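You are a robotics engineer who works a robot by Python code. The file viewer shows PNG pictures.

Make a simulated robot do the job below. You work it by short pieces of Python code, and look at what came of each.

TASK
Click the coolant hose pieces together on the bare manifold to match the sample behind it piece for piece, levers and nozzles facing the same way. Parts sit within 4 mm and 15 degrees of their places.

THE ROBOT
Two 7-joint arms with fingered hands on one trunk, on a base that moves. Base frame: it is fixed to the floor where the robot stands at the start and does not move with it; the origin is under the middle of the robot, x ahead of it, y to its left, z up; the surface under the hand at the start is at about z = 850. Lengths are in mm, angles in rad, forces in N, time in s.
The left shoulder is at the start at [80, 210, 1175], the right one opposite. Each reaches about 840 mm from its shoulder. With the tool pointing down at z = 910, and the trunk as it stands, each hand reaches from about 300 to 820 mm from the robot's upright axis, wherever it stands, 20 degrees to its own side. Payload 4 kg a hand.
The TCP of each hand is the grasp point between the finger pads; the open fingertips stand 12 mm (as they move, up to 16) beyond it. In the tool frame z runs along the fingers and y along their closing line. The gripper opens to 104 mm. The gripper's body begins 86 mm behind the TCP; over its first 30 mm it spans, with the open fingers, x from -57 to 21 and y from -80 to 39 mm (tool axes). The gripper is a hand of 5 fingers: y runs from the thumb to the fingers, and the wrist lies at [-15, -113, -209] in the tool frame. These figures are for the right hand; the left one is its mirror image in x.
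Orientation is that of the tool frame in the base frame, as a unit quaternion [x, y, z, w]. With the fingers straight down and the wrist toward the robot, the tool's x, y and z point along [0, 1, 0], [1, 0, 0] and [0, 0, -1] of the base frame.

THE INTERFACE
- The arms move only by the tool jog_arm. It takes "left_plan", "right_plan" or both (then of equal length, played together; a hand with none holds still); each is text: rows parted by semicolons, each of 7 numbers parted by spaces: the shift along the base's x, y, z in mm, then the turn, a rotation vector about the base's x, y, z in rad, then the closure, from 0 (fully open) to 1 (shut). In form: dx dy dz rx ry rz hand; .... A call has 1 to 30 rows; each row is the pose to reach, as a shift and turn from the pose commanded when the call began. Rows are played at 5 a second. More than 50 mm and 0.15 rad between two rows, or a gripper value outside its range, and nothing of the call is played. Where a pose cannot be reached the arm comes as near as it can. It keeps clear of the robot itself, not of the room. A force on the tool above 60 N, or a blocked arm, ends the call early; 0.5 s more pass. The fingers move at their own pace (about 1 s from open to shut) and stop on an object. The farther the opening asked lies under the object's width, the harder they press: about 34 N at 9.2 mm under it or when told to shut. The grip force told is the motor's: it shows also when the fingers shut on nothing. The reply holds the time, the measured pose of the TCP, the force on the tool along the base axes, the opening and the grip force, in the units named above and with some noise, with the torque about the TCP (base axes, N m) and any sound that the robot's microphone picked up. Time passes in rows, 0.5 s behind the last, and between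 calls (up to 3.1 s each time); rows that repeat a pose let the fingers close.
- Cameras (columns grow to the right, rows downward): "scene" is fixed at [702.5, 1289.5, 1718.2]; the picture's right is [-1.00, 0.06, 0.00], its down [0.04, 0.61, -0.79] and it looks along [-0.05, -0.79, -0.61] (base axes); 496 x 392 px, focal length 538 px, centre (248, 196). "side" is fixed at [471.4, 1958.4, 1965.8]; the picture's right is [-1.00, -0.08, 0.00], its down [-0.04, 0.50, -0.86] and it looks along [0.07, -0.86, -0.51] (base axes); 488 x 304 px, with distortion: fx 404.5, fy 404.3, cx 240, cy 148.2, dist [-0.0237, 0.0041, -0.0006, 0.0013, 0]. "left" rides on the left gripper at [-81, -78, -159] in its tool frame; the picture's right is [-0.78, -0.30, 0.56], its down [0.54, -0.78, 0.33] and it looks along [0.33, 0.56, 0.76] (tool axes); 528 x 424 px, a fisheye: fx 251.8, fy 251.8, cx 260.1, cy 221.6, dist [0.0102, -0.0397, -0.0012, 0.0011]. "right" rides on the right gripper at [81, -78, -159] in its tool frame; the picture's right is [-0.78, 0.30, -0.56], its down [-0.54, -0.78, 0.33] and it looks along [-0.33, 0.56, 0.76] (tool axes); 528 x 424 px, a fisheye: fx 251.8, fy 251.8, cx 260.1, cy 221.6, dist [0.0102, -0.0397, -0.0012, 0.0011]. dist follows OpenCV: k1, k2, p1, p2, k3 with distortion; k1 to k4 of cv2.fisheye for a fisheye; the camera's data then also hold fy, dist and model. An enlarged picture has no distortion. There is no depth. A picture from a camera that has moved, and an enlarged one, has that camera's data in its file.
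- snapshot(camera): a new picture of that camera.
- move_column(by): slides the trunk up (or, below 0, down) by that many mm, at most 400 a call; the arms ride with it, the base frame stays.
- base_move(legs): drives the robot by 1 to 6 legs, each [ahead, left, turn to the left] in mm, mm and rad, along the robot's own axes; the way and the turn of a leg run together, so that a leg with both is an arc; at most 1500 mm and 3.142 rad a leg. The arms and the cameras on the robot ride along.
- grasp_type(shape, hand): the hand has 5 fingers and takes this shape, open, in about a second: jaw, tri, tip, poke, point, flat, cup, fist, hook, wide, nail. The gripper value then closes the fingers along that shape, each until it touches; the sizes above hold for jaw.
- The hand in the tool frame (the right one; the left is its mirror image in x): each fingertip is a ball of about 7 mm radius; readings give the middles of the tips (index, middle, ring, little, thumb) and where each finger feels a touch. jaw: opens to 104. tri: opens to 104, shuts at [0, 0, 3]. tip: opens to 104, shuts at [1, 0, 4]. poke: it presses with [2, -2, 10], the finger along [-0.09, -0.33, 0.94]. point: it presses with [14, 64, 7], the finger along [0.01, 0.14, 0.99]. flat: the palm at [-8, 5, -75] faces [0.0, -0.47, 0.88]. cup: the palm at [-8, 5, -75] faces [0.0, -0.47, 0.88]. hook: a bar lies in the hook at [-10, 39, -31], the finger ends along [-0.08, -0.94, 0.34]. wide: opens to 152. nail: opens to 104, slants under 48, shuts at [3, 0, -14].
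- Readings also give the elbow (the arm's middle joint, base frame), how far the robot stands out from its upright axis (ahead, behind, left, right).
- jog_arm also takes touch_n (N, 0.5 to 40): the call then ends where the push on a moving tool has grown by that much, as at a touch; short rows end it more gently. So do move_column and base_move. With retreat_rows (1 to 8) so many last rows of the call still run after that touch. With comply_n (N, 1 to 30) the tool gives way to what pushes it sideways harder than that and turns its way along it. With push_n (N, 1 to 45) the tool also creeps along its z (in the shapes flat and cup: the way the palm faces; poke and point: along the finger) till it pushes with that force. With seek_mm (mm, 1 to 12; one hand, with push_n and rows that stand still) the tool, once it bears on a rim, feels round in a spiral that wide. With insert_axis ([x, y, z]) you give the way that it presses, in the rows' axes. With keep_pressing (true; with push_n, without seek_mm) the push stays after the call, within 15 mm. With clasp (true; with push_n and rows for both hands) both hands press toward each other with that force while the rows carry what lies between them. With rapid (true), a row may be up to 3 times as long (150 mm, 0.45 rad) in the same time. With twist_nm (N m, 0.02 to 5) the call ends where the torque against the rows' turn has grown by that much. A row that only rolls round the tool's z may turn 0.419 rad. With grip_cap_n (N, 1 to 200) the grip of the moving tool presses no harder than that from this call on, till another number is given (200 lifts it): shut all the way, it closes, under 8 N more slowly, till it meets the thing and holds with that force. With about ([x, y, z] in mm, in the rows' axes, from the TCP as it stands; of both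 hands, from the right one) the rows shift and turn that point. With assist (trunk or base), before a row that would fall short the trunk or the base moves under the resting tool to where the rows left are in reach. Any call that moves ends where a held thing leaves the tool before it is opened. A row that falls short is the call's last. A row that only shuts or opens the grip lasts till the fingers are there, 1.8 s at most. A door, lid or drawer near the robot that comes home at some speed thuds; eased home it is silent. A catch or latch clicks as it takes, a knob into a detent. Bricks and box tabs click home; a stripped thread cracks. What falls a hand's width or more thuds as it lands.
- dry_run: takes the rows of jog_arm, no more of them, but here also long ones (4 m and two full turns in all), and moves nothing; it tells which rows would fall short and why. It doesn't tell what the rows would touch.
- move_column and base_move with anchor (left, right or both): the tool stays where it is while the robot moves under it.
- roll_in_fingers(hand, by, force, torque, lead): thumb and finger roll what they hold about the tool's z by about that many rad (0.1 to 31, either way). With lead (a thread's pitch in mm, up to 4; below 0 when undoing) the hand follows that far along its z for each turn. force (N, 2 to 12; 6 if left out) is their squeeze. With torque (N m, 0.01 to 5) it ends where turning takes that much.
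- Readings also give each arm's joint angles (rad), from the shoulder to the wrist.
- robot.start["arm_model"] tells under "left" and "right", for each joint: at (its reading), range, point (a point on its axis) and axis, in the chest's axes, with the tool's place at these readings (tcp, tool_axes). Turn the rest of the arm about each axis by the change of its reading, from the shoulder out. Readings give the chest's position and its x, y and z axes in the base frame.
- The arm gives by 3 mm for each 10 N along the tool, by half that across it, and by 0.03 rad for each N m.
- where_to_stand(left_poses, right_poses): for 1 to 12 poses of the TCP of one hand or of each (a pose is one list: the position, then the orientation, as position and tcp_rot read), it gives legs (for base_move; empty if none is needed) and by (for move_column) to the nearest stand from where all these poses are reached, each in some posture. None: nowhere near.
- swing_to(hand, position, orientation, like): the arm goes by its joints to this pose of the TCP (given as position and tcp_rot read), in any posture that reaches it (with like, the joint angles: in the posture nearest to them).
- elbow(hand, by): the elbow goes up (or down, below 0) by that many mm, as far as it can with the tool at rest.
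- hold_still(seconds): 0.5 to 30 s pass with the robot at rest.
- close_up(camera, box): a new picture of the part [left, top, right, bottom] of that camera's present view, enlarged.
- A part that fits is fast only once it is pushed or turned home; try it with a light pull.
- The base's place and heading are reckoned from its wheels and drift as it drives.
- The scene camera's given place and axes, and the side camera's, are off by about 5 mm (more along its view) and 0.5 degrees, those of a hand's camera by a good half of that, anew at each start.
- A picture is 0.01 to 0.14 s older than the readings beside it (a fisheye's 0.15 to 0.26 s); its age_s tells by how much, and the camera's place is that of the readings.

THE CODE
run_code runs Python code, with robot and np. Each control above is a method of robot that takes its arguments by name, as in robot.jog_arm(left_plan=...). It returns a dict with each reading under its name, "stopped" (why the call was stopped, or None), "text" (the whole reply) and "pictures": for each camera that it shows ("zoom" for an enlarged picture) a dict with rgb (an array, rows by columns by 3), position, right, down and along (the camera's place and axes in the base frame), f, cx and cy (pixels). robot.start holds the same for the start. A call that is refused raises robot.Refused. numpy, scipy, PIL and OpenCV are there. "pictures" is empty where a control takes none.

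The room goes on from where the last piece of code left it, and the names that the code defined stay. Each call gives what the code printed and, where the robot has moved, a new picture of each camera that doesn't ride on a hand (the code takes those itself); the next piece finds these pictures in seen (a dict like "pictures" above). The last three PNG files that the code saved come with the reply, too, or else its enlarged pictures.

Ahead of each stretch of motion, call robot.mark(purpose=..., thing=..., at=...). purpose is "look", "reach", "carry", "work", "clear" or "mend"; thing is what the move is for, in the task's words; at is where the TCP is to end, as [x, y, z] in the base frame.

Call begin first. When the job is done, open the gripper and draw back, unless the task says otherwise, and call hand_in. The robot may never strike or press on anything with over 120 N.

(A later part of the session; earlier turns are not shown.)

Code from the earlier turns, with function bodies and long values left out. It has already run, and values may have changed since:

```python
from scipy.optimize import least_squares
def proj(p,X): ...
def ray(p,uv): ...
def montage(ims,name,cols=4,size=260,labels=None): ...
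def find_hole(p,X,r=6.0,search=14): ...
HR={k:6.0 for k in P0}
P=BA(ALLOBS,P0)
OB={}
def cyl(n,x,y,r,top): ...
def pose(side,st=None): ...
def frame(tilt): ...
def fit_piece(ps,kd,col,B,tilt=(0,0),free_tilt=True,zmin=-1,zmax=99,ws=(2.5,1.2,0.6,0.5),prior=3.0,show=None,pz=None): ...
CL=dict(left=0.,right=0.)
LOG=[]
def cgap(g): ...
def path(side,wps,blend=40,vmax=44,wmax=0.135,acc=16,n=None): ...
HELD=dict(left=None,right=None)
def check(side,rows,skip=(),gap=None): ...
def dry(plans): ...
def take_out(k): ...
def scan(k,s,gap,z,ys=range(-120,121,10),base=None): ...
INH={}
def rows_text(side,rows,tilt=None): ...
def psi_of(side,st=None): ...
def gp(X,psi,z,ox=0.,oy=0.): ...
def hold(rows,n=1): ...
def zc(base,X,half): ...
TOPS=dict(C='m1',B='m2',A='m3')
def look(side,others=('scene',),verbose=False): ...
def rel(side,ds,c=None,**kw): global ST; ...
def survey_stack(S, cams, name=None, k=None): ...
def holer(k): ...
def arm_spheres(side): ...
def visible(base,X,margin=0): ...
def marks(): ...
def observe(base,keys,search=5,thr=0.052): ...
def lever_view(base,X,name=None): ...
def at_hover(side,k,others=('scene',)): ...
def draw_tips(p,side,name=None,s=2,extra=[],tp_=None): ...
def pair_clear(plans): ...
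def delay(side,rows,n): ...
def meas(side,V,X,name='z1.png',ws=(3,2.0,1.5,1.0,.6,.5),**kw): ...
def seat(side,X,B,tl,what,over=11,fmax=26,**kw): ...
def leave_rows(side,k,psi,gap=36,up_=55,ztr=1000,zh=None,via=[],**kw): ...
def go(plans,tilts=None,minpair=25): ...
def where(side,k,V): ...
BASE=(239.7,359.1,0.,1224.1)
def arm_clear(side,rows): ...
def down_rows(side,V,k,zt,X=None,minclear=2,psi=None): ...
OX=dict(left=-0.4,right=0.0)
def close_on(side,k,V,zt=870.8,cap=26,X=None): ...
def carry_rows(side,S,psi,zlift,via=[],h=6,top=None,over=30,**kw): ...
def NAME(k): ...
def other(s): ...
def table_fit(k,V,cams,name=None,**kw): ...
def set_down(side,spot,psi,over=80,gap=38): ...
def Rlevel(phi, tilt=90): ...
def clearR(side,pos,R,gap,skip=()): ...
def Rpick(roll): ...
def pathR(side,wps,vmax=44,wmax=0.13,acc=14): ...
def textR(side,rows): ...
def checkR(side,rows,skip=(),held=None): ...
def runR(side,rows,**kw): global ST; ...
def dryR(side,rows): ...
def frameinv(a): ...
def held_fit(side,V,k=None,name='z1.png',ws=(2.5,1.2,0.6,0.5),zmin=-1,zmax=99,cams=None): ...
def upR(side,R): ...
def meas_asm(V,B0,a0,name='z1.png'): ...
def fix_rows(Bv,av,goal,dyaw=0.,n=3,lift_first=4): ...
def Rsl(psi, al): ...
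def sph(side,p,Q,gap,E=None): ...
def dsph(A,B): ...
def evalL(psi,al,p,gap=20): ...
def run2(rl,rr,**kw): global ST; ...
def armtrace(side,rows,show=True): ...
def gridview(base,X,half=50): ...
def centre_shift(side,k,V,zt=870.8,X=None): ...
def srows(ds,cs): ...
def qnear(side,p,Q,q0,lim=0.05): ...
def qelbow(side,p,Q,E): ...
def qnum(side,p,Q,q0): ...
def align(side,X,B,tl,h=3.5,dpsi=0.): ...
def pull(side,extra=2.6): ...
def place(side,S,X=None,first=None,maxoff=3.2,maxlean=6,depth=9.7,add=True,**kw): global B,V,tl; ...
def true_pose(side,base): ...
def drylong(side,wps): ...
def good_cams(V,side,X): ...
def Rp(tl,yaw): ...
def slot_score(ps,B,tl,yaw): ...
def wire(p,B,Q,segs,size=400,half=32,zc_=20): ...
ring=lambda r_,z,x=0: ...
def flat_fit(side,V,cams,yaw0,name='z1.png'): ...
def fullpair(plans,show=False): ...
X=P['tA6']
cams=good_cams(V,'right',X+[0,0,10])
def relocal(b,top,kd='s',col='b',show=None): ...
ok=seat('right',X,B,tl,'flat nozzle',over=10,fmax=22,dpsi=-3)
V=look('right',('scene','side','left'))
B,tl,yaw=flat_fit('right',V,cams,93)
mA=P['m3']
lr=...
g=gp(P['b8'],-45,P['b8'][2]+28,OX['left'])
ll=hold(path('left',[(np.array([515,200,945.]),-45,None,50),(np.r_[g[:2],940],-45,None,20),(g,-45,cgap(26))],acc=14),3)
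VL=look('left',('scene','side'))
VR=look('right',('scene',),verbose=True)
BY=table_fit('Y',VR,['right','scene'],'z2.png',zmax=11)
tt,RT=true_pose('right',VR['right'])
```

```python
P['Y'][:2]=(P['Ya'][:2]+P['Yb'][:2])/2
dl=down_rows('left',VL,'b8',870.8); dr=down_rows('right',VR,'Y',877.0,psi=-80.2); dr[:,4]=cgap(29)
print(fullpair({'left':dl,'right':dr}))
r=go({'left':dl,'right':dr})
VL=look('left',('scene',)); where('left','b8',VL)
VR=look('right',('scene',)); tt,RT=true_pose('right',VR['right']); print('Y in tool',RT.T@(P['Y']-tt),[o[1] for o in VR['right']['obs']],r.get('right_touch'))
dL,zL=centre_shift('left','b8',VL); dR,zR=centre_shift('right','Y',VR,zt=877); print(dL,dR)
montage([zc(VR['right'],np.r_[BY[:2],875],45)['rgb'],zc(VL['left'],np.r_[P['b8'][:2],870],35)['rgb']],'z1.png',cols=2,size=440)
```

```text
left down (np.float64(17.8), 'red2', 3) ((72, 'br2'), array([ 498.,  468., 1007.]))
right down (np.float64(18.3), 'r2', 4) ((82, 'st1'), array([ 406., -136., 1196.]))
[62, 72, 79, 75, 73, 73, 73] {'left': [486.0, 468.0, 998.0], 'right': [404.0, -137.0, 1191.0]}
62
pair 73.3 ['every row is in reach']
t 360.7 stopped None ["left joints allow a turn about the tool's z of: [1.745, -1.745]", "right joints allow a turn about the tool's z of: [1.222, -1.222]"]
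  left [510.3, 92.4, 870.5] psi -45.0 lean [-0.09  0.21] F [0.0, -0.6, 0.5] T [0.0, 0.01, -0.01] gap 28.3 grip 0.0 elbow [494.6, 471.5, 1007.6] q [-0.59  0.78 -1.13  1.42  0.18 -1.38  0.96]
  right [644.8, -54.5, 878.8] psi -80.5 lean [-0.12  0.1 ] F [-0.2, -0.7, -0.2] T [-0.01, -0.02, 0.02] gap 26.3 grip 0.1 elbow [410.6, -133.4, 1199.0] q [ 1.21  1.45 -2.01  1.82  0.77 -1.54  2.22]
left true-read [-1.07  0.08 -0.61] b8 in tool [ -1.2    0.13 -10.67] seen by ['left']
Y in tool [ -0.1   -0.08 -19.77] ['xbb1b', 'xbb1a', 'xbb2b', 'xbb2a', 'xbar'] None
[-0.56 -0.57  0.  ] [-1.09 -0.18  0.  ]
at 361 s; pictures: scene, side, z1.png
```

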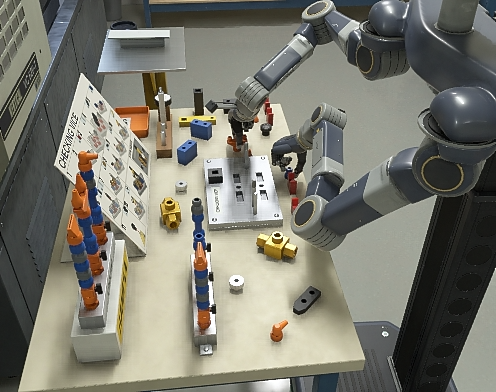

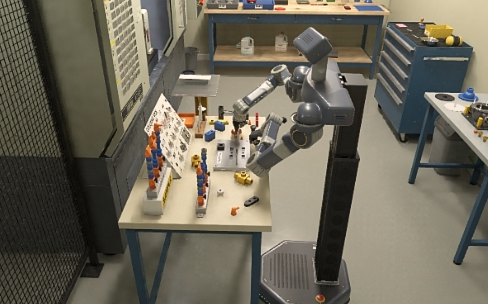

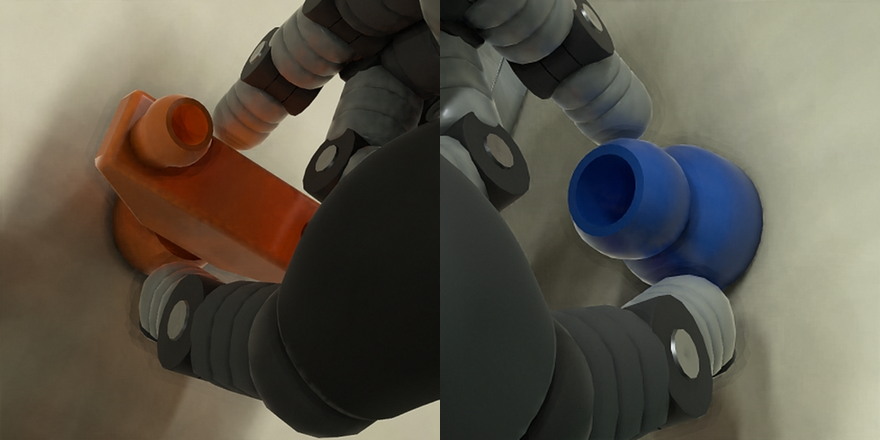

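```python
r=run2(srows([dL*0.5]*3,[cgap(23),cgap(19),1]),srows([dR+[0,0,-0.6]]*3,[cgap(24),cgap(20),1]),grip_cap_n=22)
for s in ('left','right'): print(s,r[s+'_fingertips'],r.get(s+'_touch'))
assert r['left_grasp_force']>19 and r['right_grasp_force']>19
INH['left']=(np.array([-1.0,-1.2,18.8]),np.array([0.003,0.05,-1.])); take_out('b8'); HELD['left']=('b8',18.8,13)
INH['right']=(np.array([1.0,-0.5,27.0]),np.array([0,0.04,-1.])); take_out('Y'); HELD['right']=('Y',27,30)
print(marks(),[k for k in OB if k.startswith('Y')])
cl_,tlL=carry_rows('left','C',-45,935,via=[(np.array([530,300,985.]),-45,None,60),(np.array([670,430,1112.]),-45,None,50)],h=5.5,over=22)
cl_[-5:,:3]+=[0.2,0.2,0.3]
t,R=pose('right')
cr=path('right',[(np.r_[t[:2],985],None,None,45),(np.array([720,20,1060.]),-50,None,60),(np.array([765,150,1105.]),0,None)],acc=11); print(check('right',cr),arm_clear('right',cr))
for n in (0,3,6): print(fullpair({'left':cl_,'right':delay('right',cr,n)}),dry({'left':cl_,'right':delay('right',cr,n)}))
```

```text
t 362.0 stopped None ["left joints allow a turn about the tool's z of: [1.745, -1.745]", "right joints allow a turn about the tool's z of: [1.222, -1.222]"]
  left [509.9, 91.0, 870.9] psi -45.0 lean [-0.09  0.21] F [0.0, 0.5, 0.1] T [0.04, -0.02, -0.02] gap 18.1 grip 22.2 elbow [500.6, 468.3, 1005.9] q [-0.59  0.78 -1.13  1.42  0.18 -1.38  0.96]
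  right [644.5, -53.3, 876.1] psi -80.5 lean [-0.12  0.1 ] F [-0.8, -0.7, 0.9] T [-0.04, -0.02, 0.0] gap 16.7 grip 21.8 elbow [405.7, -136.4, 1197.5] q [ 1.21  1.45 -2.02  1.82  0.77 -1.54  2.22]
left [[-1.9, 14.1, 3.4], [8.6, -4.5, -53.8], [24.3, -6.2, -61.5], [36.7, -7.8, -68.5], [0.1, -10.9, 1.1]] [[-0.8, 10.0, 1.6], None, None, None, [-0.9, -6.9, 1.1]]
right [[2.1, 13.1, 3.0], [-8.0, -4.0, -54.5], [-25.0, -6.7, -62.0], [-35.8, -6.3, -67.6], [0.0, -13.5, 2.0]] [[2.3, 8.9, 2.5], None, None, None, [1.1, -9.8, 1.8]]
['r1', 'r2', 'tC5', 'tB4', 'xbr1', 'xbb2a', 'xcl2', 'xcl1', 'xbb1b', 'xbb2b', 'xph1', 'xwn', 'xbar', 'xbb1a', 'xgn', 'xph2'] []
left carry ((np.float64(13.9), 'SC_', 16), (np.float64(4.5), 'SC_', 16)) ((65, 'clamp1'), array([ 546.,  675., 1061.])) 20
((np.float64(22.0), 'r2', 0), (np.float64(21.0), 'r2__', 0)) ((88, 'st1'), array([ 470., -102., 1284.]))
[71, 68, 55, 54, 55, 66, 87, 114, 143, 174, 172, 162, 159, 164, 171, 167, 167, 167, 167, 167] {'left': [545.0, 694.0, 1075.0], 'right': [473.0, -103.0, 1271.0]}
54 ['every row is in reach']
[67, 54, 41, 49, 55, 66, 87, 114, 143, 174, 207, 204, 195, 190, 190, 187, 177, 171, 168, 167] {'left': [545.0, 694.0, 1075.0], 'right': [473.0, -103.0, 1271.0]}
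41 ['every row is in reach']
[67, 54, 41, 49, 55, 66, 87, 114, 143, 174, 207, 241, 248, 238, 227, 219, 210, 201, 187, 177, 171, 168, 167] {'left': [545.0, 694.0, 1075.0], 'right': [473.0, -103.0, 1271.0]}
41 ['every row is in reach']
at 362 s; pictures: scene, side
```

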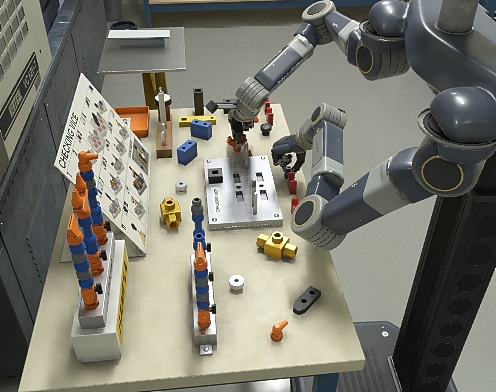

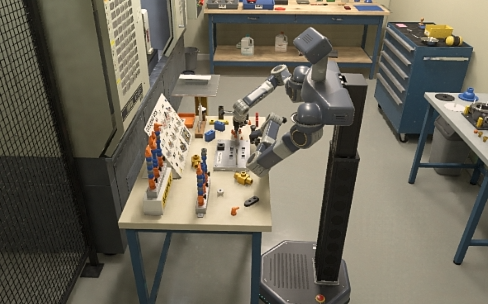

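```python
cr=path('right',[(np.r_[t[:2],985],None,None,45),(np.array([720,30,1060.]),-50,None,60),(np.array([765,200,1110.]),0,None)],acc=11)
r=go({'left':cl_,'right':cr},{'left':tlL})
for s in ('left','right'): print(s,r[s+'_fingertips'],r.get(s+'_touch'))
place('left','C',over=9,fmax=22)
```

```text
pair 68.4 ['every row is in reach']
t 366.7 stopped None ["left joints allow a turn about the tool's z of: [2.618, -2.967]", "right joints allow a turn about the tool's z of: [1.396, -2.443]"]
  left [746.6, 443.3, 1082.0] psi -44.9 lean [-2.13  1.85] F [-0.2, 0.5, -0.2] T [0.0, -0.02, 0.01] gap 17.1 grip 22.3 elbow [536.0, 721.2, 1084.0] q [ 0.54  1.13 -0.85  1.74  1.08 -1.6   0.05]
  right [766.0, 197.0, 1111.3] psi 0.2 lean [0.24 0.24] F [0.6, -0.9, 0.2] T [-0.02, 0.0, 0.05] gap 15.6 grip 22.8 elbow [509.5, -76.4, 1261.5] q [ 0.8   1.72 -1.32  1.78  1.23 -1.43  1.  ]
left [[0.2, 13.2, 3.5], [9.0, -2.5, -59.0], [24.4, -5.5, -64.5], [37.0, -5.9, -70.7], [-3.0, -11.0, 1.5]] [[-0.5, 10.1, 1.8], None, None, None, [-1.9, -7.1, 1.3]]
right [[1.2, 13.0, 3.2], [-9.0, -2.2, -58.7], [-25.6, -4.4, -65.8], [-37.2, -4.7, -71.4], [0.4, -13.3, 1.7]] [[1.4, 9.5, 3.9], None, None, None, [0.5, -8.1, 2.0]]
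held b8 bottom [ 746.17  441.36 1063.88] lean [0.03 1.08] in tool [-2.36  0.48 18.37] [  1.07   2.01 -57.25] [(74, 165), (109, 165), (88, 162), (96, 147)] true-read [0.21 0.63 0.22]
['left', 'scene', 'side', 'right'] offset [-0.15 -0.54  6.3 ]
press None | heard: snap | pos [748.7, 445.8, 1065.8] home z 1066.1 F [2.5, 1.4, 17.7] gap 20.2 21.7 [[-7.4, 12.2, 6.6], None, None, None, [-3.6, -6.2, 2.0]]
t 370.3 | None | [] [748.1, 444.6, 1067.8] F [1.3, 0.9, -3.2] [1.06, 0.9, -1.57] gap 19.9 22.3
t 371.0 | None | [] [747.8, 444.9, 1067.9] F [2.4, 1.1, -4.5] [1.62, 0.94, -4.45] gap 19.9 22.0
pull: rose 2.1, force -4.5 HOLDS
held b8 bottom [ 745.96  441.08 1048.14] lean [-0.01 -0.75] in tool [-5.24  0.09 18.41] [  0.56   2.84 -57.22] [(127, 165), (118, 165), (83, 163), (95, 146)] true-read [ 1.01  0.24 -1.27]
['left', 'scene', 'side', 'right'] offset [-0.37 -0.83 -9.45]
SEATED
at 371 s; pictures: scene, side, z1.png, z2.png
```

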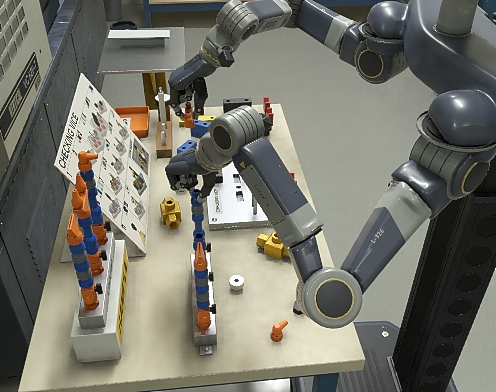

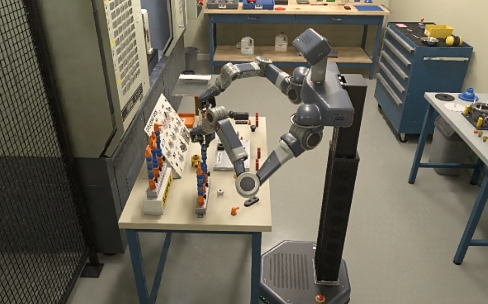

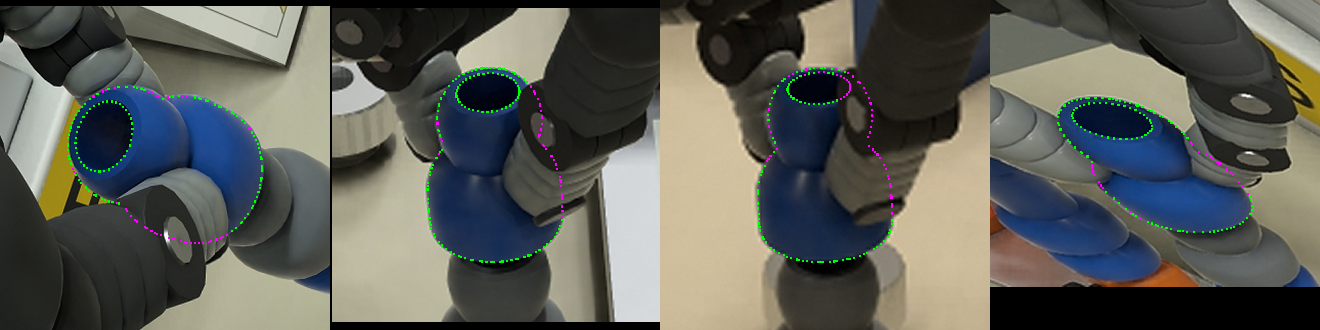

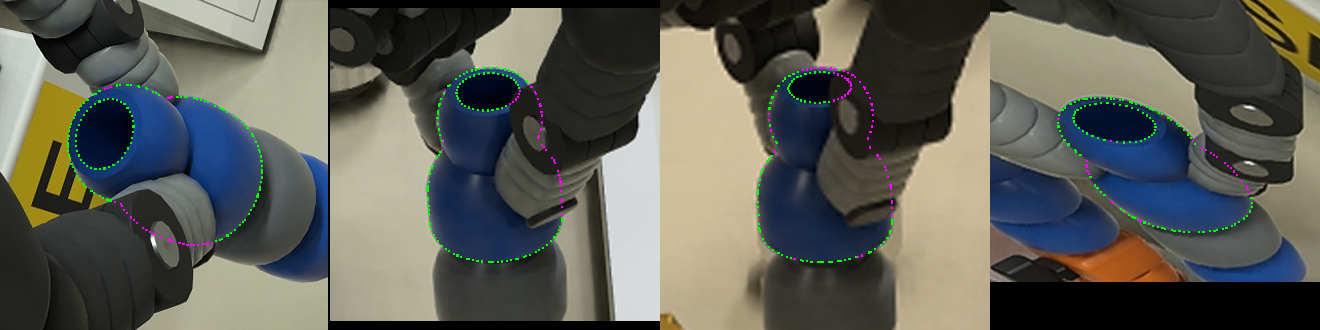

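```python
print(holer('Ya'),holer('r1'))
YW=[ring(12,0),ring(holer('Ya'),47.3,22),ring(holer('Ya'),47.3,-22)]
def Y_fit(side,V,cams,yaw0,name='z1.png',B=None):
    tt,RT=true_pose(side,V[side]); B=tt+RT@INH[side][0] if B is None else B; a=RT@INH[side][1]; tl=np.array(frameinv(a/np.linalg.norm(a))); yaw=yaw0
    ps=[zc(V[c],B+[0,0,24],44) for c in cams]
    for it,(w,se) in enumerate((((3,2,1.2,.6),7),((1.2,.6,.5),3))):
        B,_,q=fit_piece(ps,'k','o',B,tilt=tl,free_tilt=False,zmax=11,ws=w); obs=[]
        for p in ps:
            for e in (22,-22):
                Xh=B+Rp(tl,yaw)@[e,0,47.3]; Xf,sc,rr=find_hole(p,Xh,holer('Ya'),search=se)
                if sc>0.05: obs.append((p,e,ray(p,proj(p,Xf)[0])))
        f=lambda v: np.r_[np.concatenate([np.cross(B+Rp(v[:2],v[2])@[e,0,47.3]-p['position'],d) for p,e,d in obs]),(v[:2]-tl)*.5,(v[2]-yaw)*.005]
        if obs: v=least_squares(f,np.r_[tl,yaw],loss='soft_l1',f_scale=.3,x_scale=[.02,.02,1]).x; tl=v[:2]; yaw=v[2]
    B,_,q=fit_piece(ps,'k','o',B,tilt=tl,free_tilt=False,zmax=11,ws=(.8,.5))
    INH[side]=(RT.T@(B-tt),RT.T@frame(tl)[:,2]); montage([wire(p,B,Rp(tl,yaw),YW,half=42,zc_=24) for p in ps],name,cols=len(ps),size=400)
    print('Y bottom',B,'lean',np.degrees(tl),'yaw %.1f'%yaw,'psi',round(np.degrees(psi_of(side)),1),[(p['cam'],e) for p,e,d in obs],q,'in tool',INH[side][0],np.degrees(INH[side][1])); return B,tl,yaw
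B,tl,yaw=Y_fit('right',V,['right','scene'],90)
scan('el','left',30,872.5,range(-80,-29,10),BASE)
```

```text
3.75 1.9
Y bottom [ 764.68  199.96 1084.95] lean [1.   0.52] yaw 90.5 psi 0.2 [('right', 22), ('scene', 22), ('scene', -22)] [(45, 80), (69, 84)] in tool [ 2.63  0.24 26.87] [  0.3    0.74 -57.29]
-80:46(clamp1)[49]  -70:50(clamp1)[44]  -60:55(clamp1)[40]  -50:59(clamp1)[37]  -40:63(clamp1)[40]  -30:59(clamp1)[41]
at 371 s; pictures: z1.png
```

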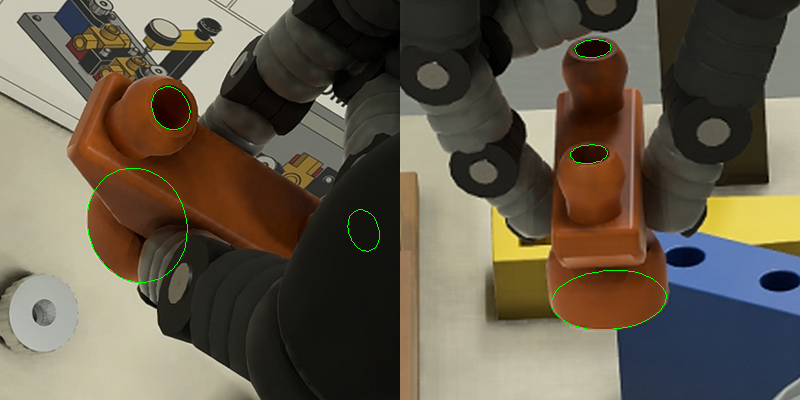

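```python
OX['left']=0.3; OX['right']=0.6
INH['right']=(np.array([2.0,0.0,26.6]),np.array([0.005,0.013,-1.]))
ll=leave_rows('left','el',-52,gap=30,up_=36,ztr=1000,zh=914,via=[(np.array([650,510,1112.]),None,None,40)])
ll=np.vstack([ll[:1],ll]); ll[0,4]=cgap(20); ll[:2,:3]+=[0.4,0.2,-1.5]
cr,tlR=carry_rows('right','B',2.7,1112,via=[(np.array([752,400,1135.]),2.7,None,50)],h=6,over=45)
cr[-5:,:3]+=[0.5,0.3,0]
n=5; cr=delay('right',cr,n); tlR[2]+=n
assert fullpair({'left':ll,'right':cr})>40
r=go({'left':ll,'right':cr},{'right':tlR})
X=P['tB4']; V=look('right',('scene','side','left')); cams=good_cams(V,'right',X+[0,0,10]); print(cams,[o[1] for o in V['right']['obs']])
relocal(V['right'],X)
B,tl,yaw=Y_fit('right',V,cams,93); print(B-X)
survey_stack('C',[V['scene'],V['side']],'z2.png','b8')
```

```text
left to el (np.float64(5.5), 'SC', 0) 16
right carry ((np.float64(22.0), 'SB_', 11), (np.float64(8.0), 'SB_', 14)) ((178, 'SC_'), array([ 609.,  205., 1266.])) 15
[128, 128, 126, 126, 151, 160, 172, 186, 200, 218, 231, 215, 191, 163, 136, 126, 123, 123, 123, 123] {'left': [304.0, 674.0, 943.0], 'right': [602.0, 206.0, 1298.0]}
pair 123.2 ['every row is in reach']
t 375.9 stopped None ["left joints allow a turn about the tool's z of: [2.443, -2.618]", "right joints allow a turn about the tool's z of: [1.222, -2.269]"]
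  left [597.4, 622.3, 915.6] psi -52.2 lean [ 0.07 -0.22] F [0.5, 0.2, 0.9] T [-0.01, 0.01, 0.01] gap 27.2 grip 0.2 elbow [288.5, 718.9, 961.6] q [ 1.66  0.53 -1.3   2.03  1.12 -1.68 -0.8 ]
  right [740.5, 526.5, 1068.6] psi 2.6 lean [-0.72 -0.58] F [-0.1, 0.1, 0.1] T [0.0, -0.03, 0.0] gap 15.6 grip 21.9 elbow [608.9, 202.7, 1268.6] q [-0.24  1.73 -1.59  1.22  1.07 -1.5   1.43]
['right', 'scene', 'side', 'left'] ['xcl1', 'xbr1', 'xph1', 'xgn']
relocal right [ 0.13 -0.03  0.  ] [(63, 166)]
Y bottom [ 739.86  529.03 1043.62] lean [0.17 0.09] yaw 94.9 psi 2.6 [('right', 22), ('scene', 22), ('side', 22), ('side', -22)] [(30, 79), (50, 83), (47, 83), (43, 69)] in tool [ 1.55  0.02 25.49] [  0.67   0.83 -57.29]
[-2.2   2.21  6.57]
stack C tC6 top off axis [  2.34 -12.31] z 1070.78 expected 1078.08 lean [ 2.16 -4.4 ] [(9, 167), (25, 164)]
at 376 s; pictures: scene, side, z1.png, z2.png
```

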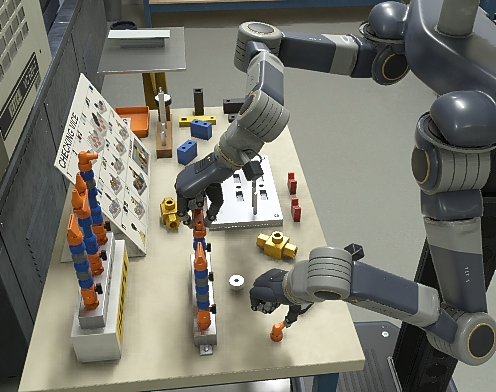

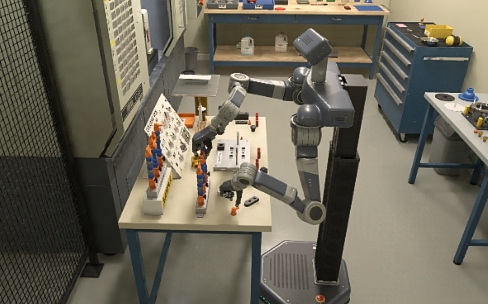

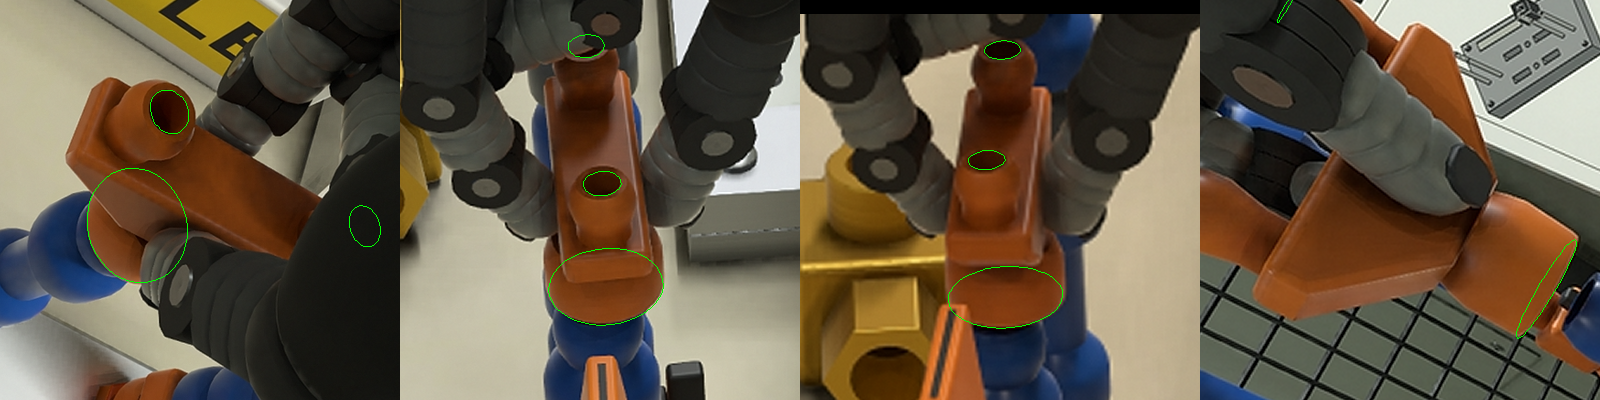

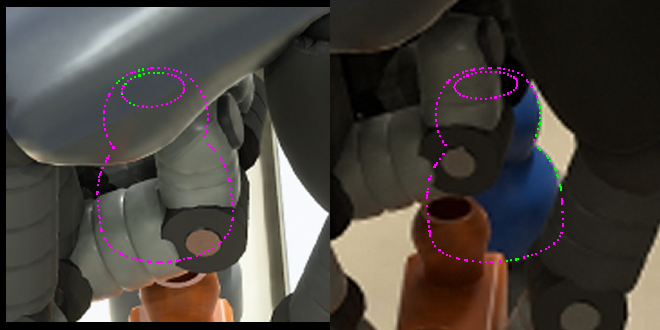

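```python
ok=seat('right',X,B,tl,'Y piece',over=10,fmax=22,dpsi=-1.9)
V=look('right',('scene','side','left')); B,tl,yaw=Y_fit('right',V,cams,93); print(ok,B-X)
VL={'left':V['left'],'scene':V['scene'],'side':V['side']}
Be=table_fit('el',VL,['left','scene','side'],None,zmax=13)
tt,RT=true_pose('left',V['left']); print(RT.T@(Be-tt))
montage([lever_view(V['left'],np.r_[Be[:2],875.]),lever_view(V['scene'],np.r_[Be[:2],875.])],'z2.png',cols=2,size=560)
```

```text
press None | heard: snap | pos [742.3, 525.3, 1051.3] home z 1052.3 F [0.5, -0.7, 17.2] gap 16.2 21.8 [[0.6, 10.0, 2.7], None, None, None, [0.9, -8.3, 2.2]]
t 379.1 | None | [] [743.3, 524.4, 1052.8] F [0.5, 1.9, 1.0] [0.01, 0.81, 1.28] gap 15.8 21.7
t 379.8 | None | [] [743.3, 524.5, 1053.1] F [-0.2, 0.3, -2.8] [-0.2, 0.62, -2.14] gap 15.7 22.2
pull: rose 1.8, force -2.1 HOLDS
Y bottom [ 742.04  526.63 1027.68] lean [ 0.24 -0.34] yaw 92.4 psi 0.6 [('right', 22), ('scene', 22), ('side', 22), ('side', -22)] [(43, 80), (70, 83), (51, 83), (43, 69)] in tool [ 3.   -0.51 26.2 ] [ -0.16   1.28 -57.28]
True [-0.01 -0.19 -9.37]
el fit [597.56 623.85 850.33] [-0.    0.02 -0.  ] [(49, 80), (70, 76), (64, 66)]
[ 0.75  0.21 63.88]
at 380 s; pictures: scene, side, z1.png, z2.png
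```

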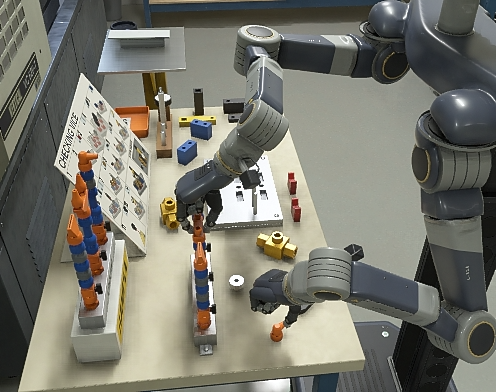

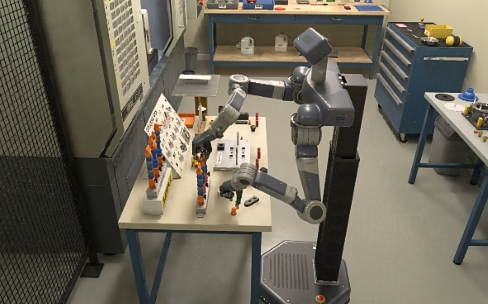

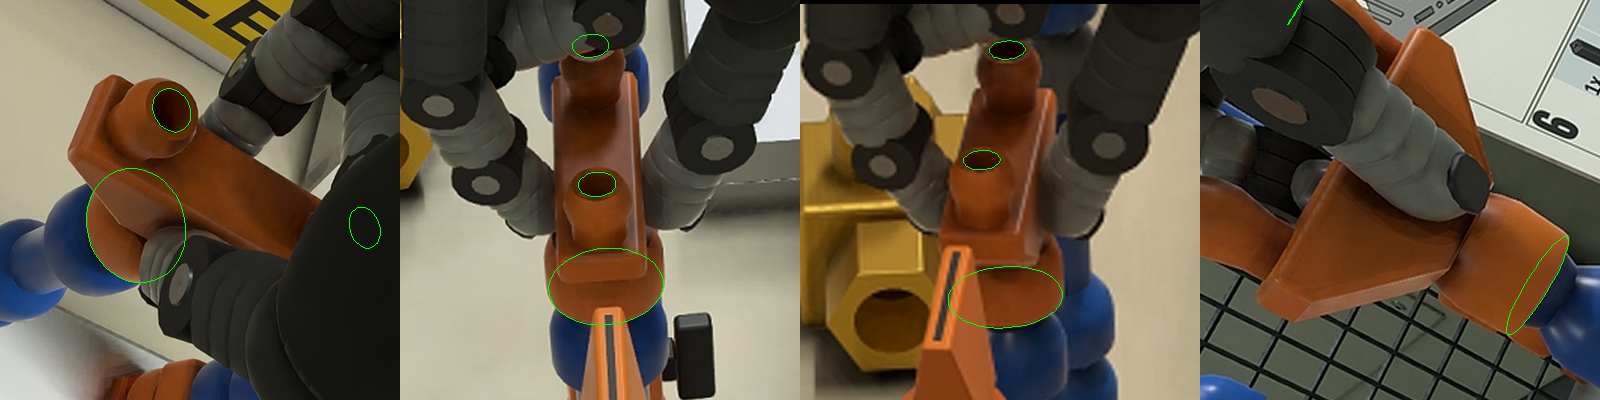

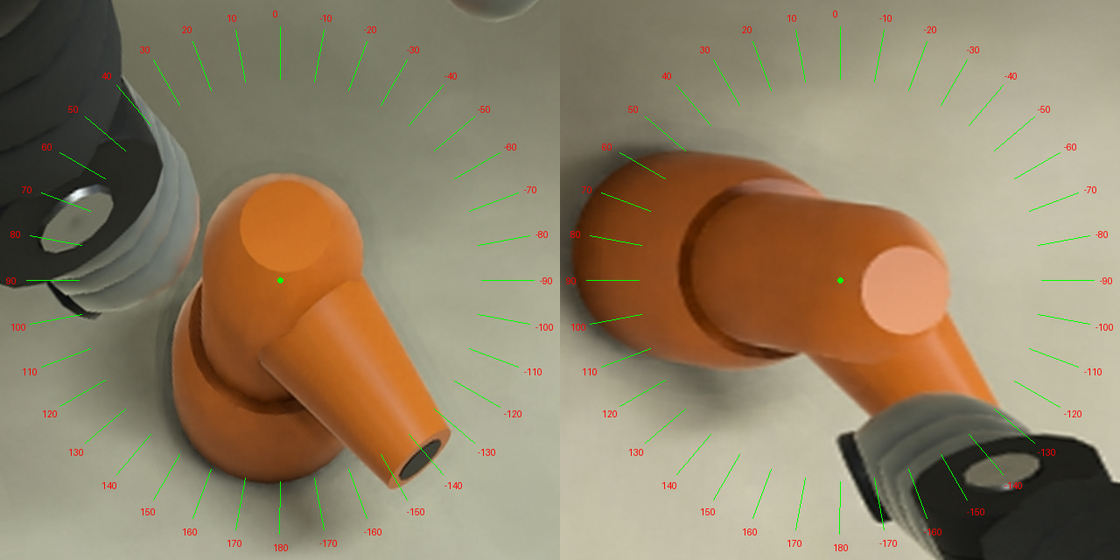

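```python
HELD['right']=None; mB=P['m2']; cyl('SB',mB[0],mB[1],12.5,1042.); OB.pop('SB_'); OB['SBY']=('b',mB[0],mB[1],30,9.3,1061.,np.radians(92.4)); TOPS.pop('B')
u=np.array([np.cos(np.radians(92.4)),np.sin(np.radians(92.4))])
for n_,e in (('tYp',22),('tYm',-22)):
    P[n_]=np.r_[mB[:2]+e*u,1074.7]; HR[n_]=3.75; cyl('S'+n_,*P[n_][:2],7,1074.7)
scan('r2','right',24,863,range(-30,41,10),BASE); scan('r1','right',24,863,range(40,101,10),BASE)
P['el'][:2]=Be[:2]
dl=down_rows('left',VL,'el',872.5,psi=-52); dl[:,4]=cgap(27)
lr=leave_rows('right','r2',5,gap=26,up_=62,ztr=985,via=[(np.array([745,420,1130.]),3,None,40),(np.array([660,60,1010.]),5,None,60)])
print(arm_clear('right',lr),fullpair({'left':dl,'right':lr}))
robot.mark(purpose='reach',thing='round nozzle and angled nozzle',at=[float(P['r2'][0]),float(P['r2'][1]),863.])
r=go({'left':dl,'right':lr})
VL=look('left',('scene','side')); Be=table_fit('el',VL,['left','scene'],None,zmax=13); tt,RT=true_pose('left',VL['left']); print('el in tool',RT.T@(Be-tt))
VR=look('right',('scene',)); where('right','r2',VR)
observe(VL['scene'],['tYp','tYm','tC6'],search=3)
survey_stack('C',[VL['scene'],VL['side']],None,'b8')
montage([zc(VL['left'],np.r_[Be[:2],870],35)['rgb'],zc(VR['right'],np.r_[P['r2'][:2],875],50)['rgb']],'z1.png',cols=2,size=480)
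```

```text
-30:-2(plate)[48]  -20:3(plate)[49]  -10:8(plate)[52]  0:13(plate)[51]  10:9(plate)[47]  20:4(plate)[46]  30:-0(plate)[44]  40:-4(plate)[40]  
40:1(red3)[41]  50:7(red3)[39]  60:8(red4)[37]  70:8(clamp2)[44]  80:5(clamp2)[34]  90:1(clamp2)[25]  100:-3(clamp2)[19]  
left down (np.float64(58.9), 'clamp1', 4) ((165, 'SAflat'), array([272., 685., 950.]))
right to r2 (np.float64(2.0), 'StYm', 0) 23
[118, 126, 146, 181, 213, 242, 266, 275, 284, 298, 310, 310, 310, 310, 310, 310, 310, 310, 310, 310, 310, 310, 310] {'left': [265.0, 706.0, 961.0], 'right': [287.0, 75.0, 934.0]}
((166, 'SC_'), array([ 230., -138., 1197.])) 118
pair 118.2 ['every row is in reach']
t 385.3 stopped None ["left joints allow a turn about the tool's z of: [3.142, -2.443]", "right joints allow a turn about the tool's z of: [1.396, -3.316]"]
  left [596.4, 621.5, 871.5] psi -52.2 lean [0.11 0.04] F [0.8, -0.5, -0.7] T [0.0, 0.01, 0.01] gap 25.1 grip 0.0 elbow [269.7, 685.2, 946.3] q [ 1.79  0.43 -1.44  1.95  1.02 -1.62 -0.95]
  right [610.9, -6.5, 909.8] psi 5.1 lean [ 0.03 -0.65] F [0.0, -1.1, -0.4] T [-0.03, 0.02, 0.0] gap 24.8 grip 0.0 elbow [213.4, -128.4, 1162.0] q [ 1.86  1.35 -1.89  2.05  1.09 -0.76  0.23]
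el fit [597.63 623.79 850.33] [ 0.06 -0.06  0.  ] [(32, 76), (52, 76)]
el in tool [ 2.18 -1.37 21.21]
right true-read [-1.55 -0.72  0.26] r2 in tool [ 1.3   1.79 29.51] seen by ['right']
scene tYp [0.04 0.08] 0.059 | scene tYm [-0.09  0.08] 0.059 | scene tC6 [ 0.   -0.01] 0.06 | 
stack C tC6 top off axis [ 0.04 -0.33] z 1077.95 expected 1078.08 lean [ 0.04 -0.46] [(162, 165), (133, 162)]
at 385 s; pictures: scene, side, z1.png
```

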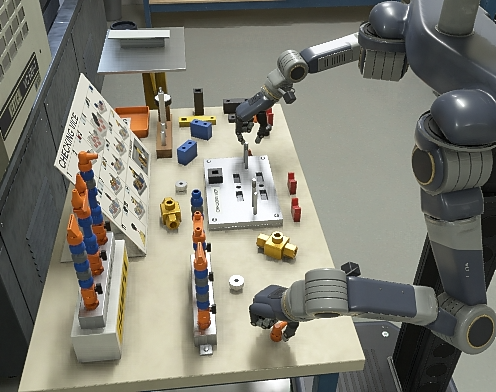

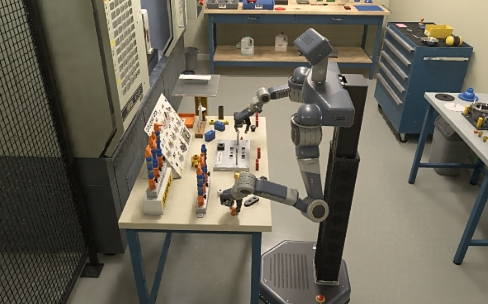

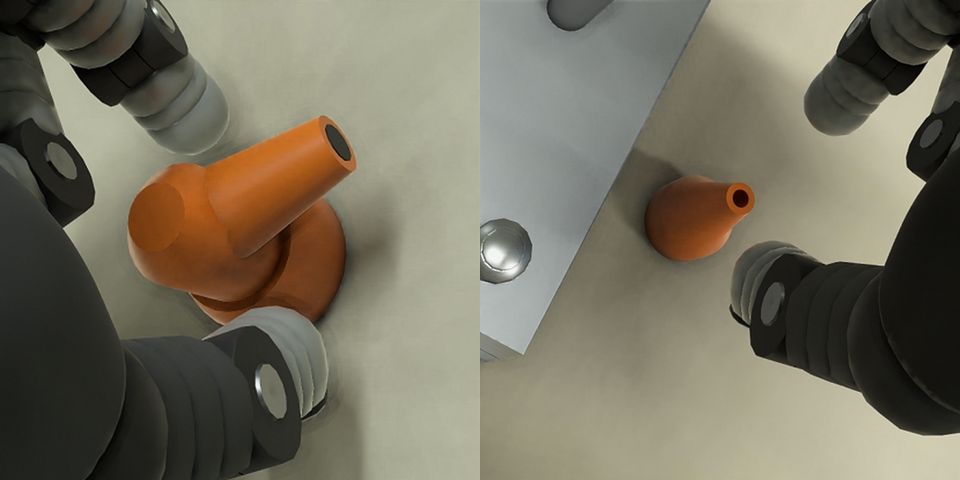

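```python
dL,zL=centre_shift('left','el',VL,zt=872.5,X=np.r_[Be[:2],880]); print(dL)
dr=down_rows('right',VR,'r2',863.2,psi=2); dr[:,4]=cgap(26); print(dry({'right':dr}))
print(drylong('right',[([611,-5,863],2),([611,-5,985],2),([700,200,1100],2),([745,420,1135],3),([741,549,1082],3)]))
r=run2(srows([dL]*5,[CL['left']]*3+[cgap(20),1]),rows_text('right',dr,np.r_[0,0,3]).split('; '),touch_n=6,grip_cap_n=22)
print(r['left_fingertips'],r.get('left_touch'),r.get('right_touch'))
VR=look('right',('scene',)); where('right','r2',VR); Br=table_fit('r2',VR,['right'],None); tt,RT=true_pose('right',VR['right']); print('r2 in tool',RT.T@(Br-tt))
VL=look('left',('scene','side'))
montage([zc(VL['left'],np.r_[Be[:2],870],35)['rgb'],zc(VR['right'],np.r_[P['r2'][:2],865],35)['rgb']],'z1.png',cols=2,size=480)
```

```text
[1.42 1.1  0.  ]
right down (np.float64(12.9), 'plate', 4) ((146, 'st1'), array([ 235., -134., 1163.]))
['every row is in reach']
['every row is in reach']
t 388.1 stopped None ["left joints allow a turn about the tool's z of: [3.142, -2.443]", "right joints allow a turn about the tool's z of: [1.571, -0.175]"]
  left [598.0, 623.3, 872.4] psi -52.2 lean [0.11 0.04] F [0.0, 0.4, 1.0] T [0.0, -0.02, -0.01] gap 13.1 grip 10.0 elbow [271.6, 685.4, 949.7] q [ 1.78  0.43 -1.43  1.95  1.03 -1.62 -0.95]
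  right [610.7, -6.2, 864.0] psi 2.1 lean [-0.17  0.32] F [0.0, -1.0, 0.8] T [-0.03, 0.0, 0.02] gap 24.8 grip 0.2 elbow [235.8, -132.9, 1171.4] q [ 1.79  1.36 -2.08  2.    0.82 -0.61  0.51]
[[-0.5, 12.9, 4.4], [7.9, -3.6, -51.7], [24.6, -6.3, -60.2], [36.2, -7.1, -66.1], [1.9, -12.9, 1.7]] [[0.6, 10.0, 4.1], None, None, None, [2.2, -9.0, 2.5]] None

scene r2 [0.01 0.15] 0.059 | 
right true-read [ 0.18  0.21 -0.29] r2 in tool [  0.46   0.26 -16.87] seen by ['scene']
r2 fit [611.1   -5.42 850.33] [ 0.03 -0.01  0.01] [(137, 158)]
r2 in tool [ 0.64  0.19 13.37]
at 388 s; pictures: scene, side, z1.png
```

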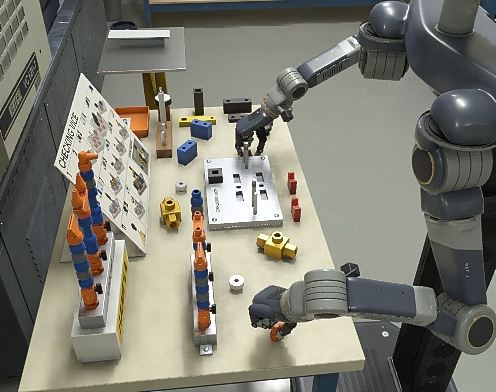

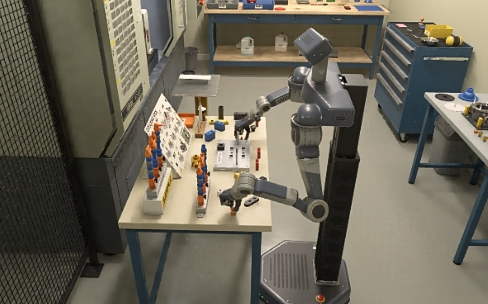

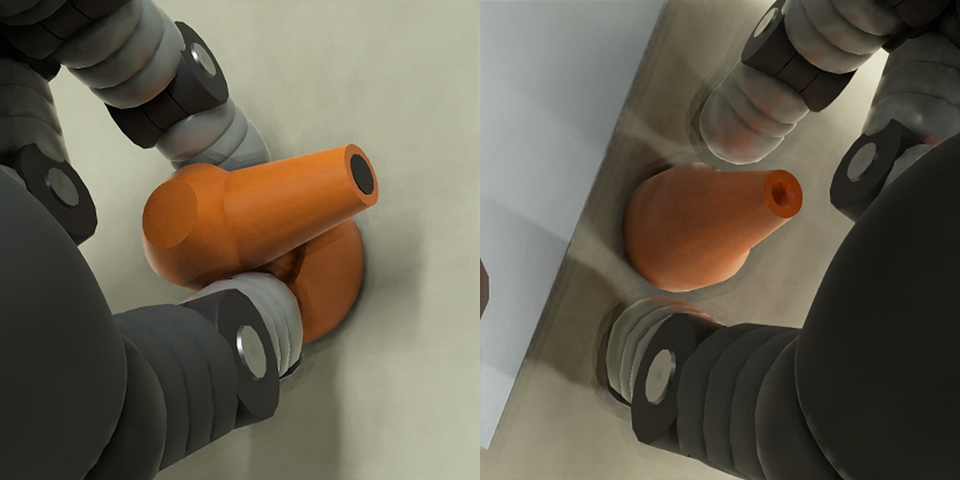

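```python
INH['left']=(np.array([0,0,22.]),np.array([0,0,-1.]))
B,tl=held_fit('left',VL,k='el',cams=['left','scene','side'],zmax=22,ws=(3,2,1.2,.6,.5))
lever_view(VL['left'],B+frame(tl)[:,2]*24.7,'z2.png')
for l in LOG:
    if l['left_shape']=='tip' and l['left_grasp_force']>3 and 140<l['t']<180: print(l['t'],l['left_position'],l['left_finger_gap'],l['left_grasp_force'],np.array(l['left_fingertips'])[[0,4]].tolist(),[a for a in (l.get('left_touch') or []) if a])
```

```text
held el bottom [598.43 624.2  850.03] lean [ 1.04 -4.13] in tool [ 0.49 -0.72 22.11] [ -1.82   3.92 -57.13] [(25, 77), (46, 78), (52, 77)] true-read [ 0.52  0.06 -0.25]
147.3 [847.6, 519.4, 873.7] 9.2 25.7 [[-1.1, 10.6, 4.3], [3.1, -14.7, 2.0]] [[0.4, 7.0, 3.7], [1.8, -11.2, 1.4]]
151.3 [654.1, 612.6, 1020.4] 8.7 26.2 [[-1.1, 10.6, 4.3], [-0.7, -14.8, 3.0]] [[-1.3, 6.5, 4.7], [-1.4, -11.3, 3.3]]
153.9 [602.0, 622.5, 875.3] 8.7 25.4 [[-1.1, 10.6, 4.3], [-0.7, -14.8, 3.0]] [[-1.2, 7.6, 3.8], [-1.3, -10.8, 2.6]]
155.1 [601.2, 621.5, 873.6] 8.7 26.1 [[-1.1, 10.6, 4.3], [-0.7, -14.8, 3.0]] [[-1.7, 6.6, 4.6], [-1.3, -11.4, 3.2]]
at 388 s; pictures: z1.png, z2.png
```

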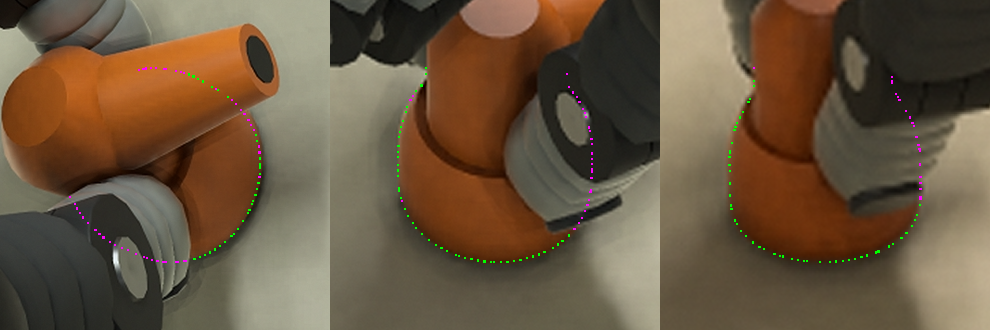

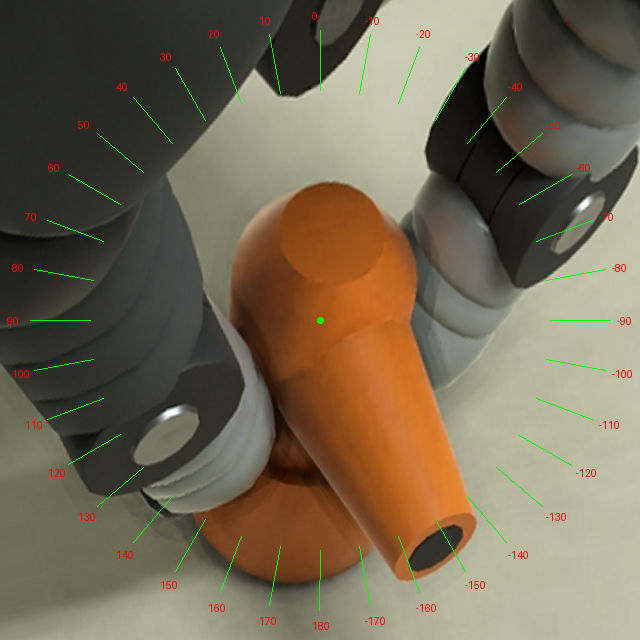

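```python
r=run2(srows([[0,0,0]]*3,[1,1,1]),srows([[0,0,-0.5]]*3,[cgap(22),cgap(19),1]),grip_cap_n=21)
for s in ('left','right'): print(s,r[s+'_fingertips'],r.get(s+'_touch'))
VL=look('left',('scene','side')); VR=look('right',('scene',))
B,tl=held_fit('left',VL,k='el',cams=['left','scene','side'],zmax=14,ws=(2,1.2,.6,.5))
INH['right']=(np.array([0.6,0,13.]),np.array([0,0,-1.])); Br,tlr=held_fit('right',VR,k='r2',cams=['right','scene'],ws=(2,1.2,.6,.5),name='z2.png')
```

```text
t 389.4 stopped None ["left joints allow a turn about the tool's z of: [3.142, -2.443]", "right joints allow a turn about the tool's z of: [1.571, -0.175]"]
  left [598.0, 623.5, 872.4] psi -52.2 lean [ 0.04 -0.11] F [-0.3, 0.2, 0.0] T [0.0, 0.0, 0.0] gap 13.6 grip 9.6 elbow [273.6, 686.4, 950.7] q [ 1.78  0.43 -1.43  1.95  1.03 -1.62 -0.95]
  right [611.1, -5.5, 864.8] psi 2.1 lean [-0.17  0.32] F [0.6, -0.5, 1.7] T [0.01, 0.01, 0.0] gap 18.9 grip 20.8 elbow [234.1, -136.4, 1171.5] q [ 1.79  1.36 -2.08  2.    0.82 -0.61  0.51]
left [[0.3, 13.1, 4.0], [7.7, -2.7, -57.8], [25.5, -4.4, -65.8], [37.1, -5.1, -69.7], [-1.5, -14.9, 3.9]] [[-0.2, 8.7, 2.9], None, None, None, [-0.5, -8.8, 2.3]]
right [[8.6, 12.5, 2.8], [-9.2, -3.7, -54.7], [-25.1, -6.5, -61.4], [-36.2, -6.5, -67.7], [-4.4, -10.5, 0.5]] [[5.1, 8.9, 4.1], None, None, None, [-2.7, -5.9, 3.3]]
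held el bottom [597.13 624.46 850.41] lean [ 0.22 -2.17] in tool [-0.82 -1.38 21.67] [ -1.12   1.8  -57.26] [(25, 76), (45, 75), (47, 65)] true-read [ 0.63  0.34 -0.32]
held r2 bottom [611.01  -3.9  851.47] lean [1.45 0.05] in tool [ 2.55  0.29 12.72] [ -0.42   1.64 -57.27] [(111, 158), (12, 156)] true-read [-0.32 -0.86 -0.59]
at 389 s; pictures: scene, side, z1.png, z2.png
```

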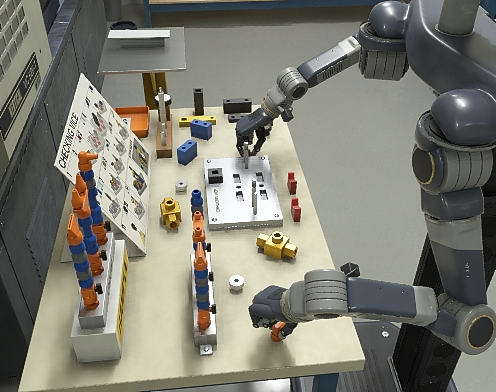

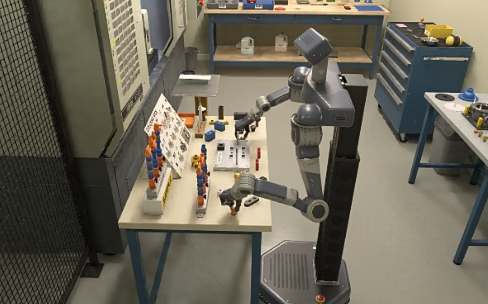

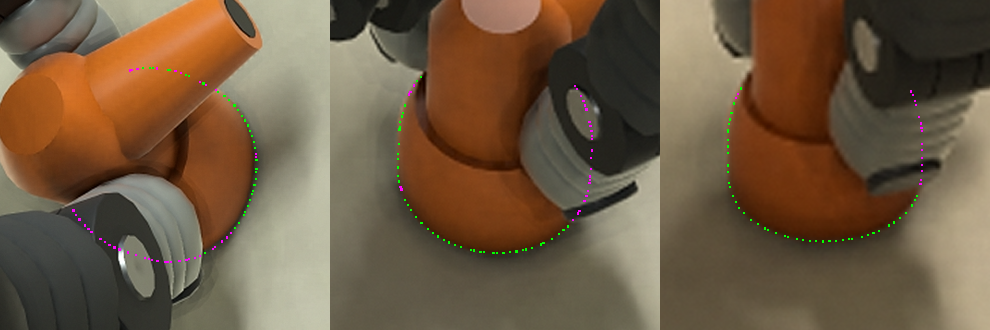

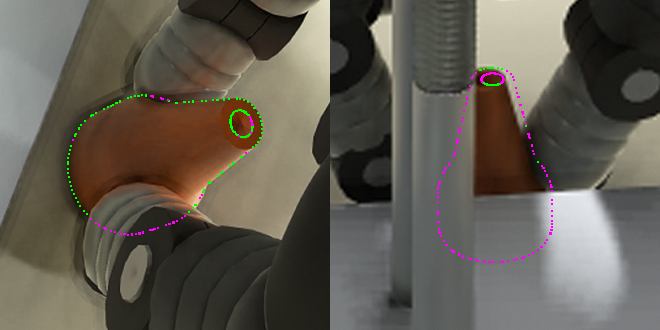

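```python
robot.mark(purpose='mend',thing='grip the round nozzle anew, more gently',at=[611.0,-4.5,870.0])
r=rel('right',[(0,0,0),(0,0,0),(0,0,0),(0,0.6,2),(0,1.2,4.6),(0,1.2,4.6),(0,1.2,4.6)],c=[cgap(14),cgap(18),cgap(23),cgap(25),cgap(25),cgap(25),cgap(25)])
print(r['right_fingertips'],r.get('right_touch'),r['left_fingertips'],r['left_grasp_force'])
VR=look('right',('scene',)); P['r2'][:2]=Br[:2]; Br=table_fit('r2',VR,['right'],'z1.png',ws=(4,2.5,1.2,.6,.5)); tt,RT=true_pose('right',VR['right']); print('r2 in tool',RT.T@(Br-tt))
VL=look('left',('scene','side')); B,tl=held_fit('left',VL,k='el',cams=['left','scene','side'],zmax=14,ws=(2,1.2,.6,.5),name=None)
lever_view(VL['left'],B+frame(tl)[:,2]*24.7,'z2.png')
```

```text
t 391.5 | None | [] [612.2, -5.5, 866.7] F [0.1, 0.4, 0.6] [0.32, -0.3, 0.17] gap 27.3 0.0
[[1.1, 20.4, 4.7], [-8.2, -3.5, -47.8], [-24.1, -6.9, -56.4], [-37.3, -9.0, -62.5], [0.7, -20.6, 2.5]] None [[0.3, 13.1, 4.0], [7.7, -2.7, -57.8], [25.5, -4.4, -65.8], [37.1, -5.1, -69.7], [-1.5, -14.9, 3.9]] 9.7
r2 fit [611.6   -8.55 850.33] [ 0.59 -4.65  0.01] [(125, 157)]
r2 in tool [-3.19  0.93 17.54]
held el bottom [597.23 624.36 850.47] lean [ 0.18 -1.68] in tool [-0.86 -1.24 21.7 ] [ -0.86   1.37 -57.27] [(26, 77), (49, 75), (45, 66)] true-read [ 0.58  0.49 -0.33]
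at 392 s; pictures: scene, side, z1.png, z2.png
```

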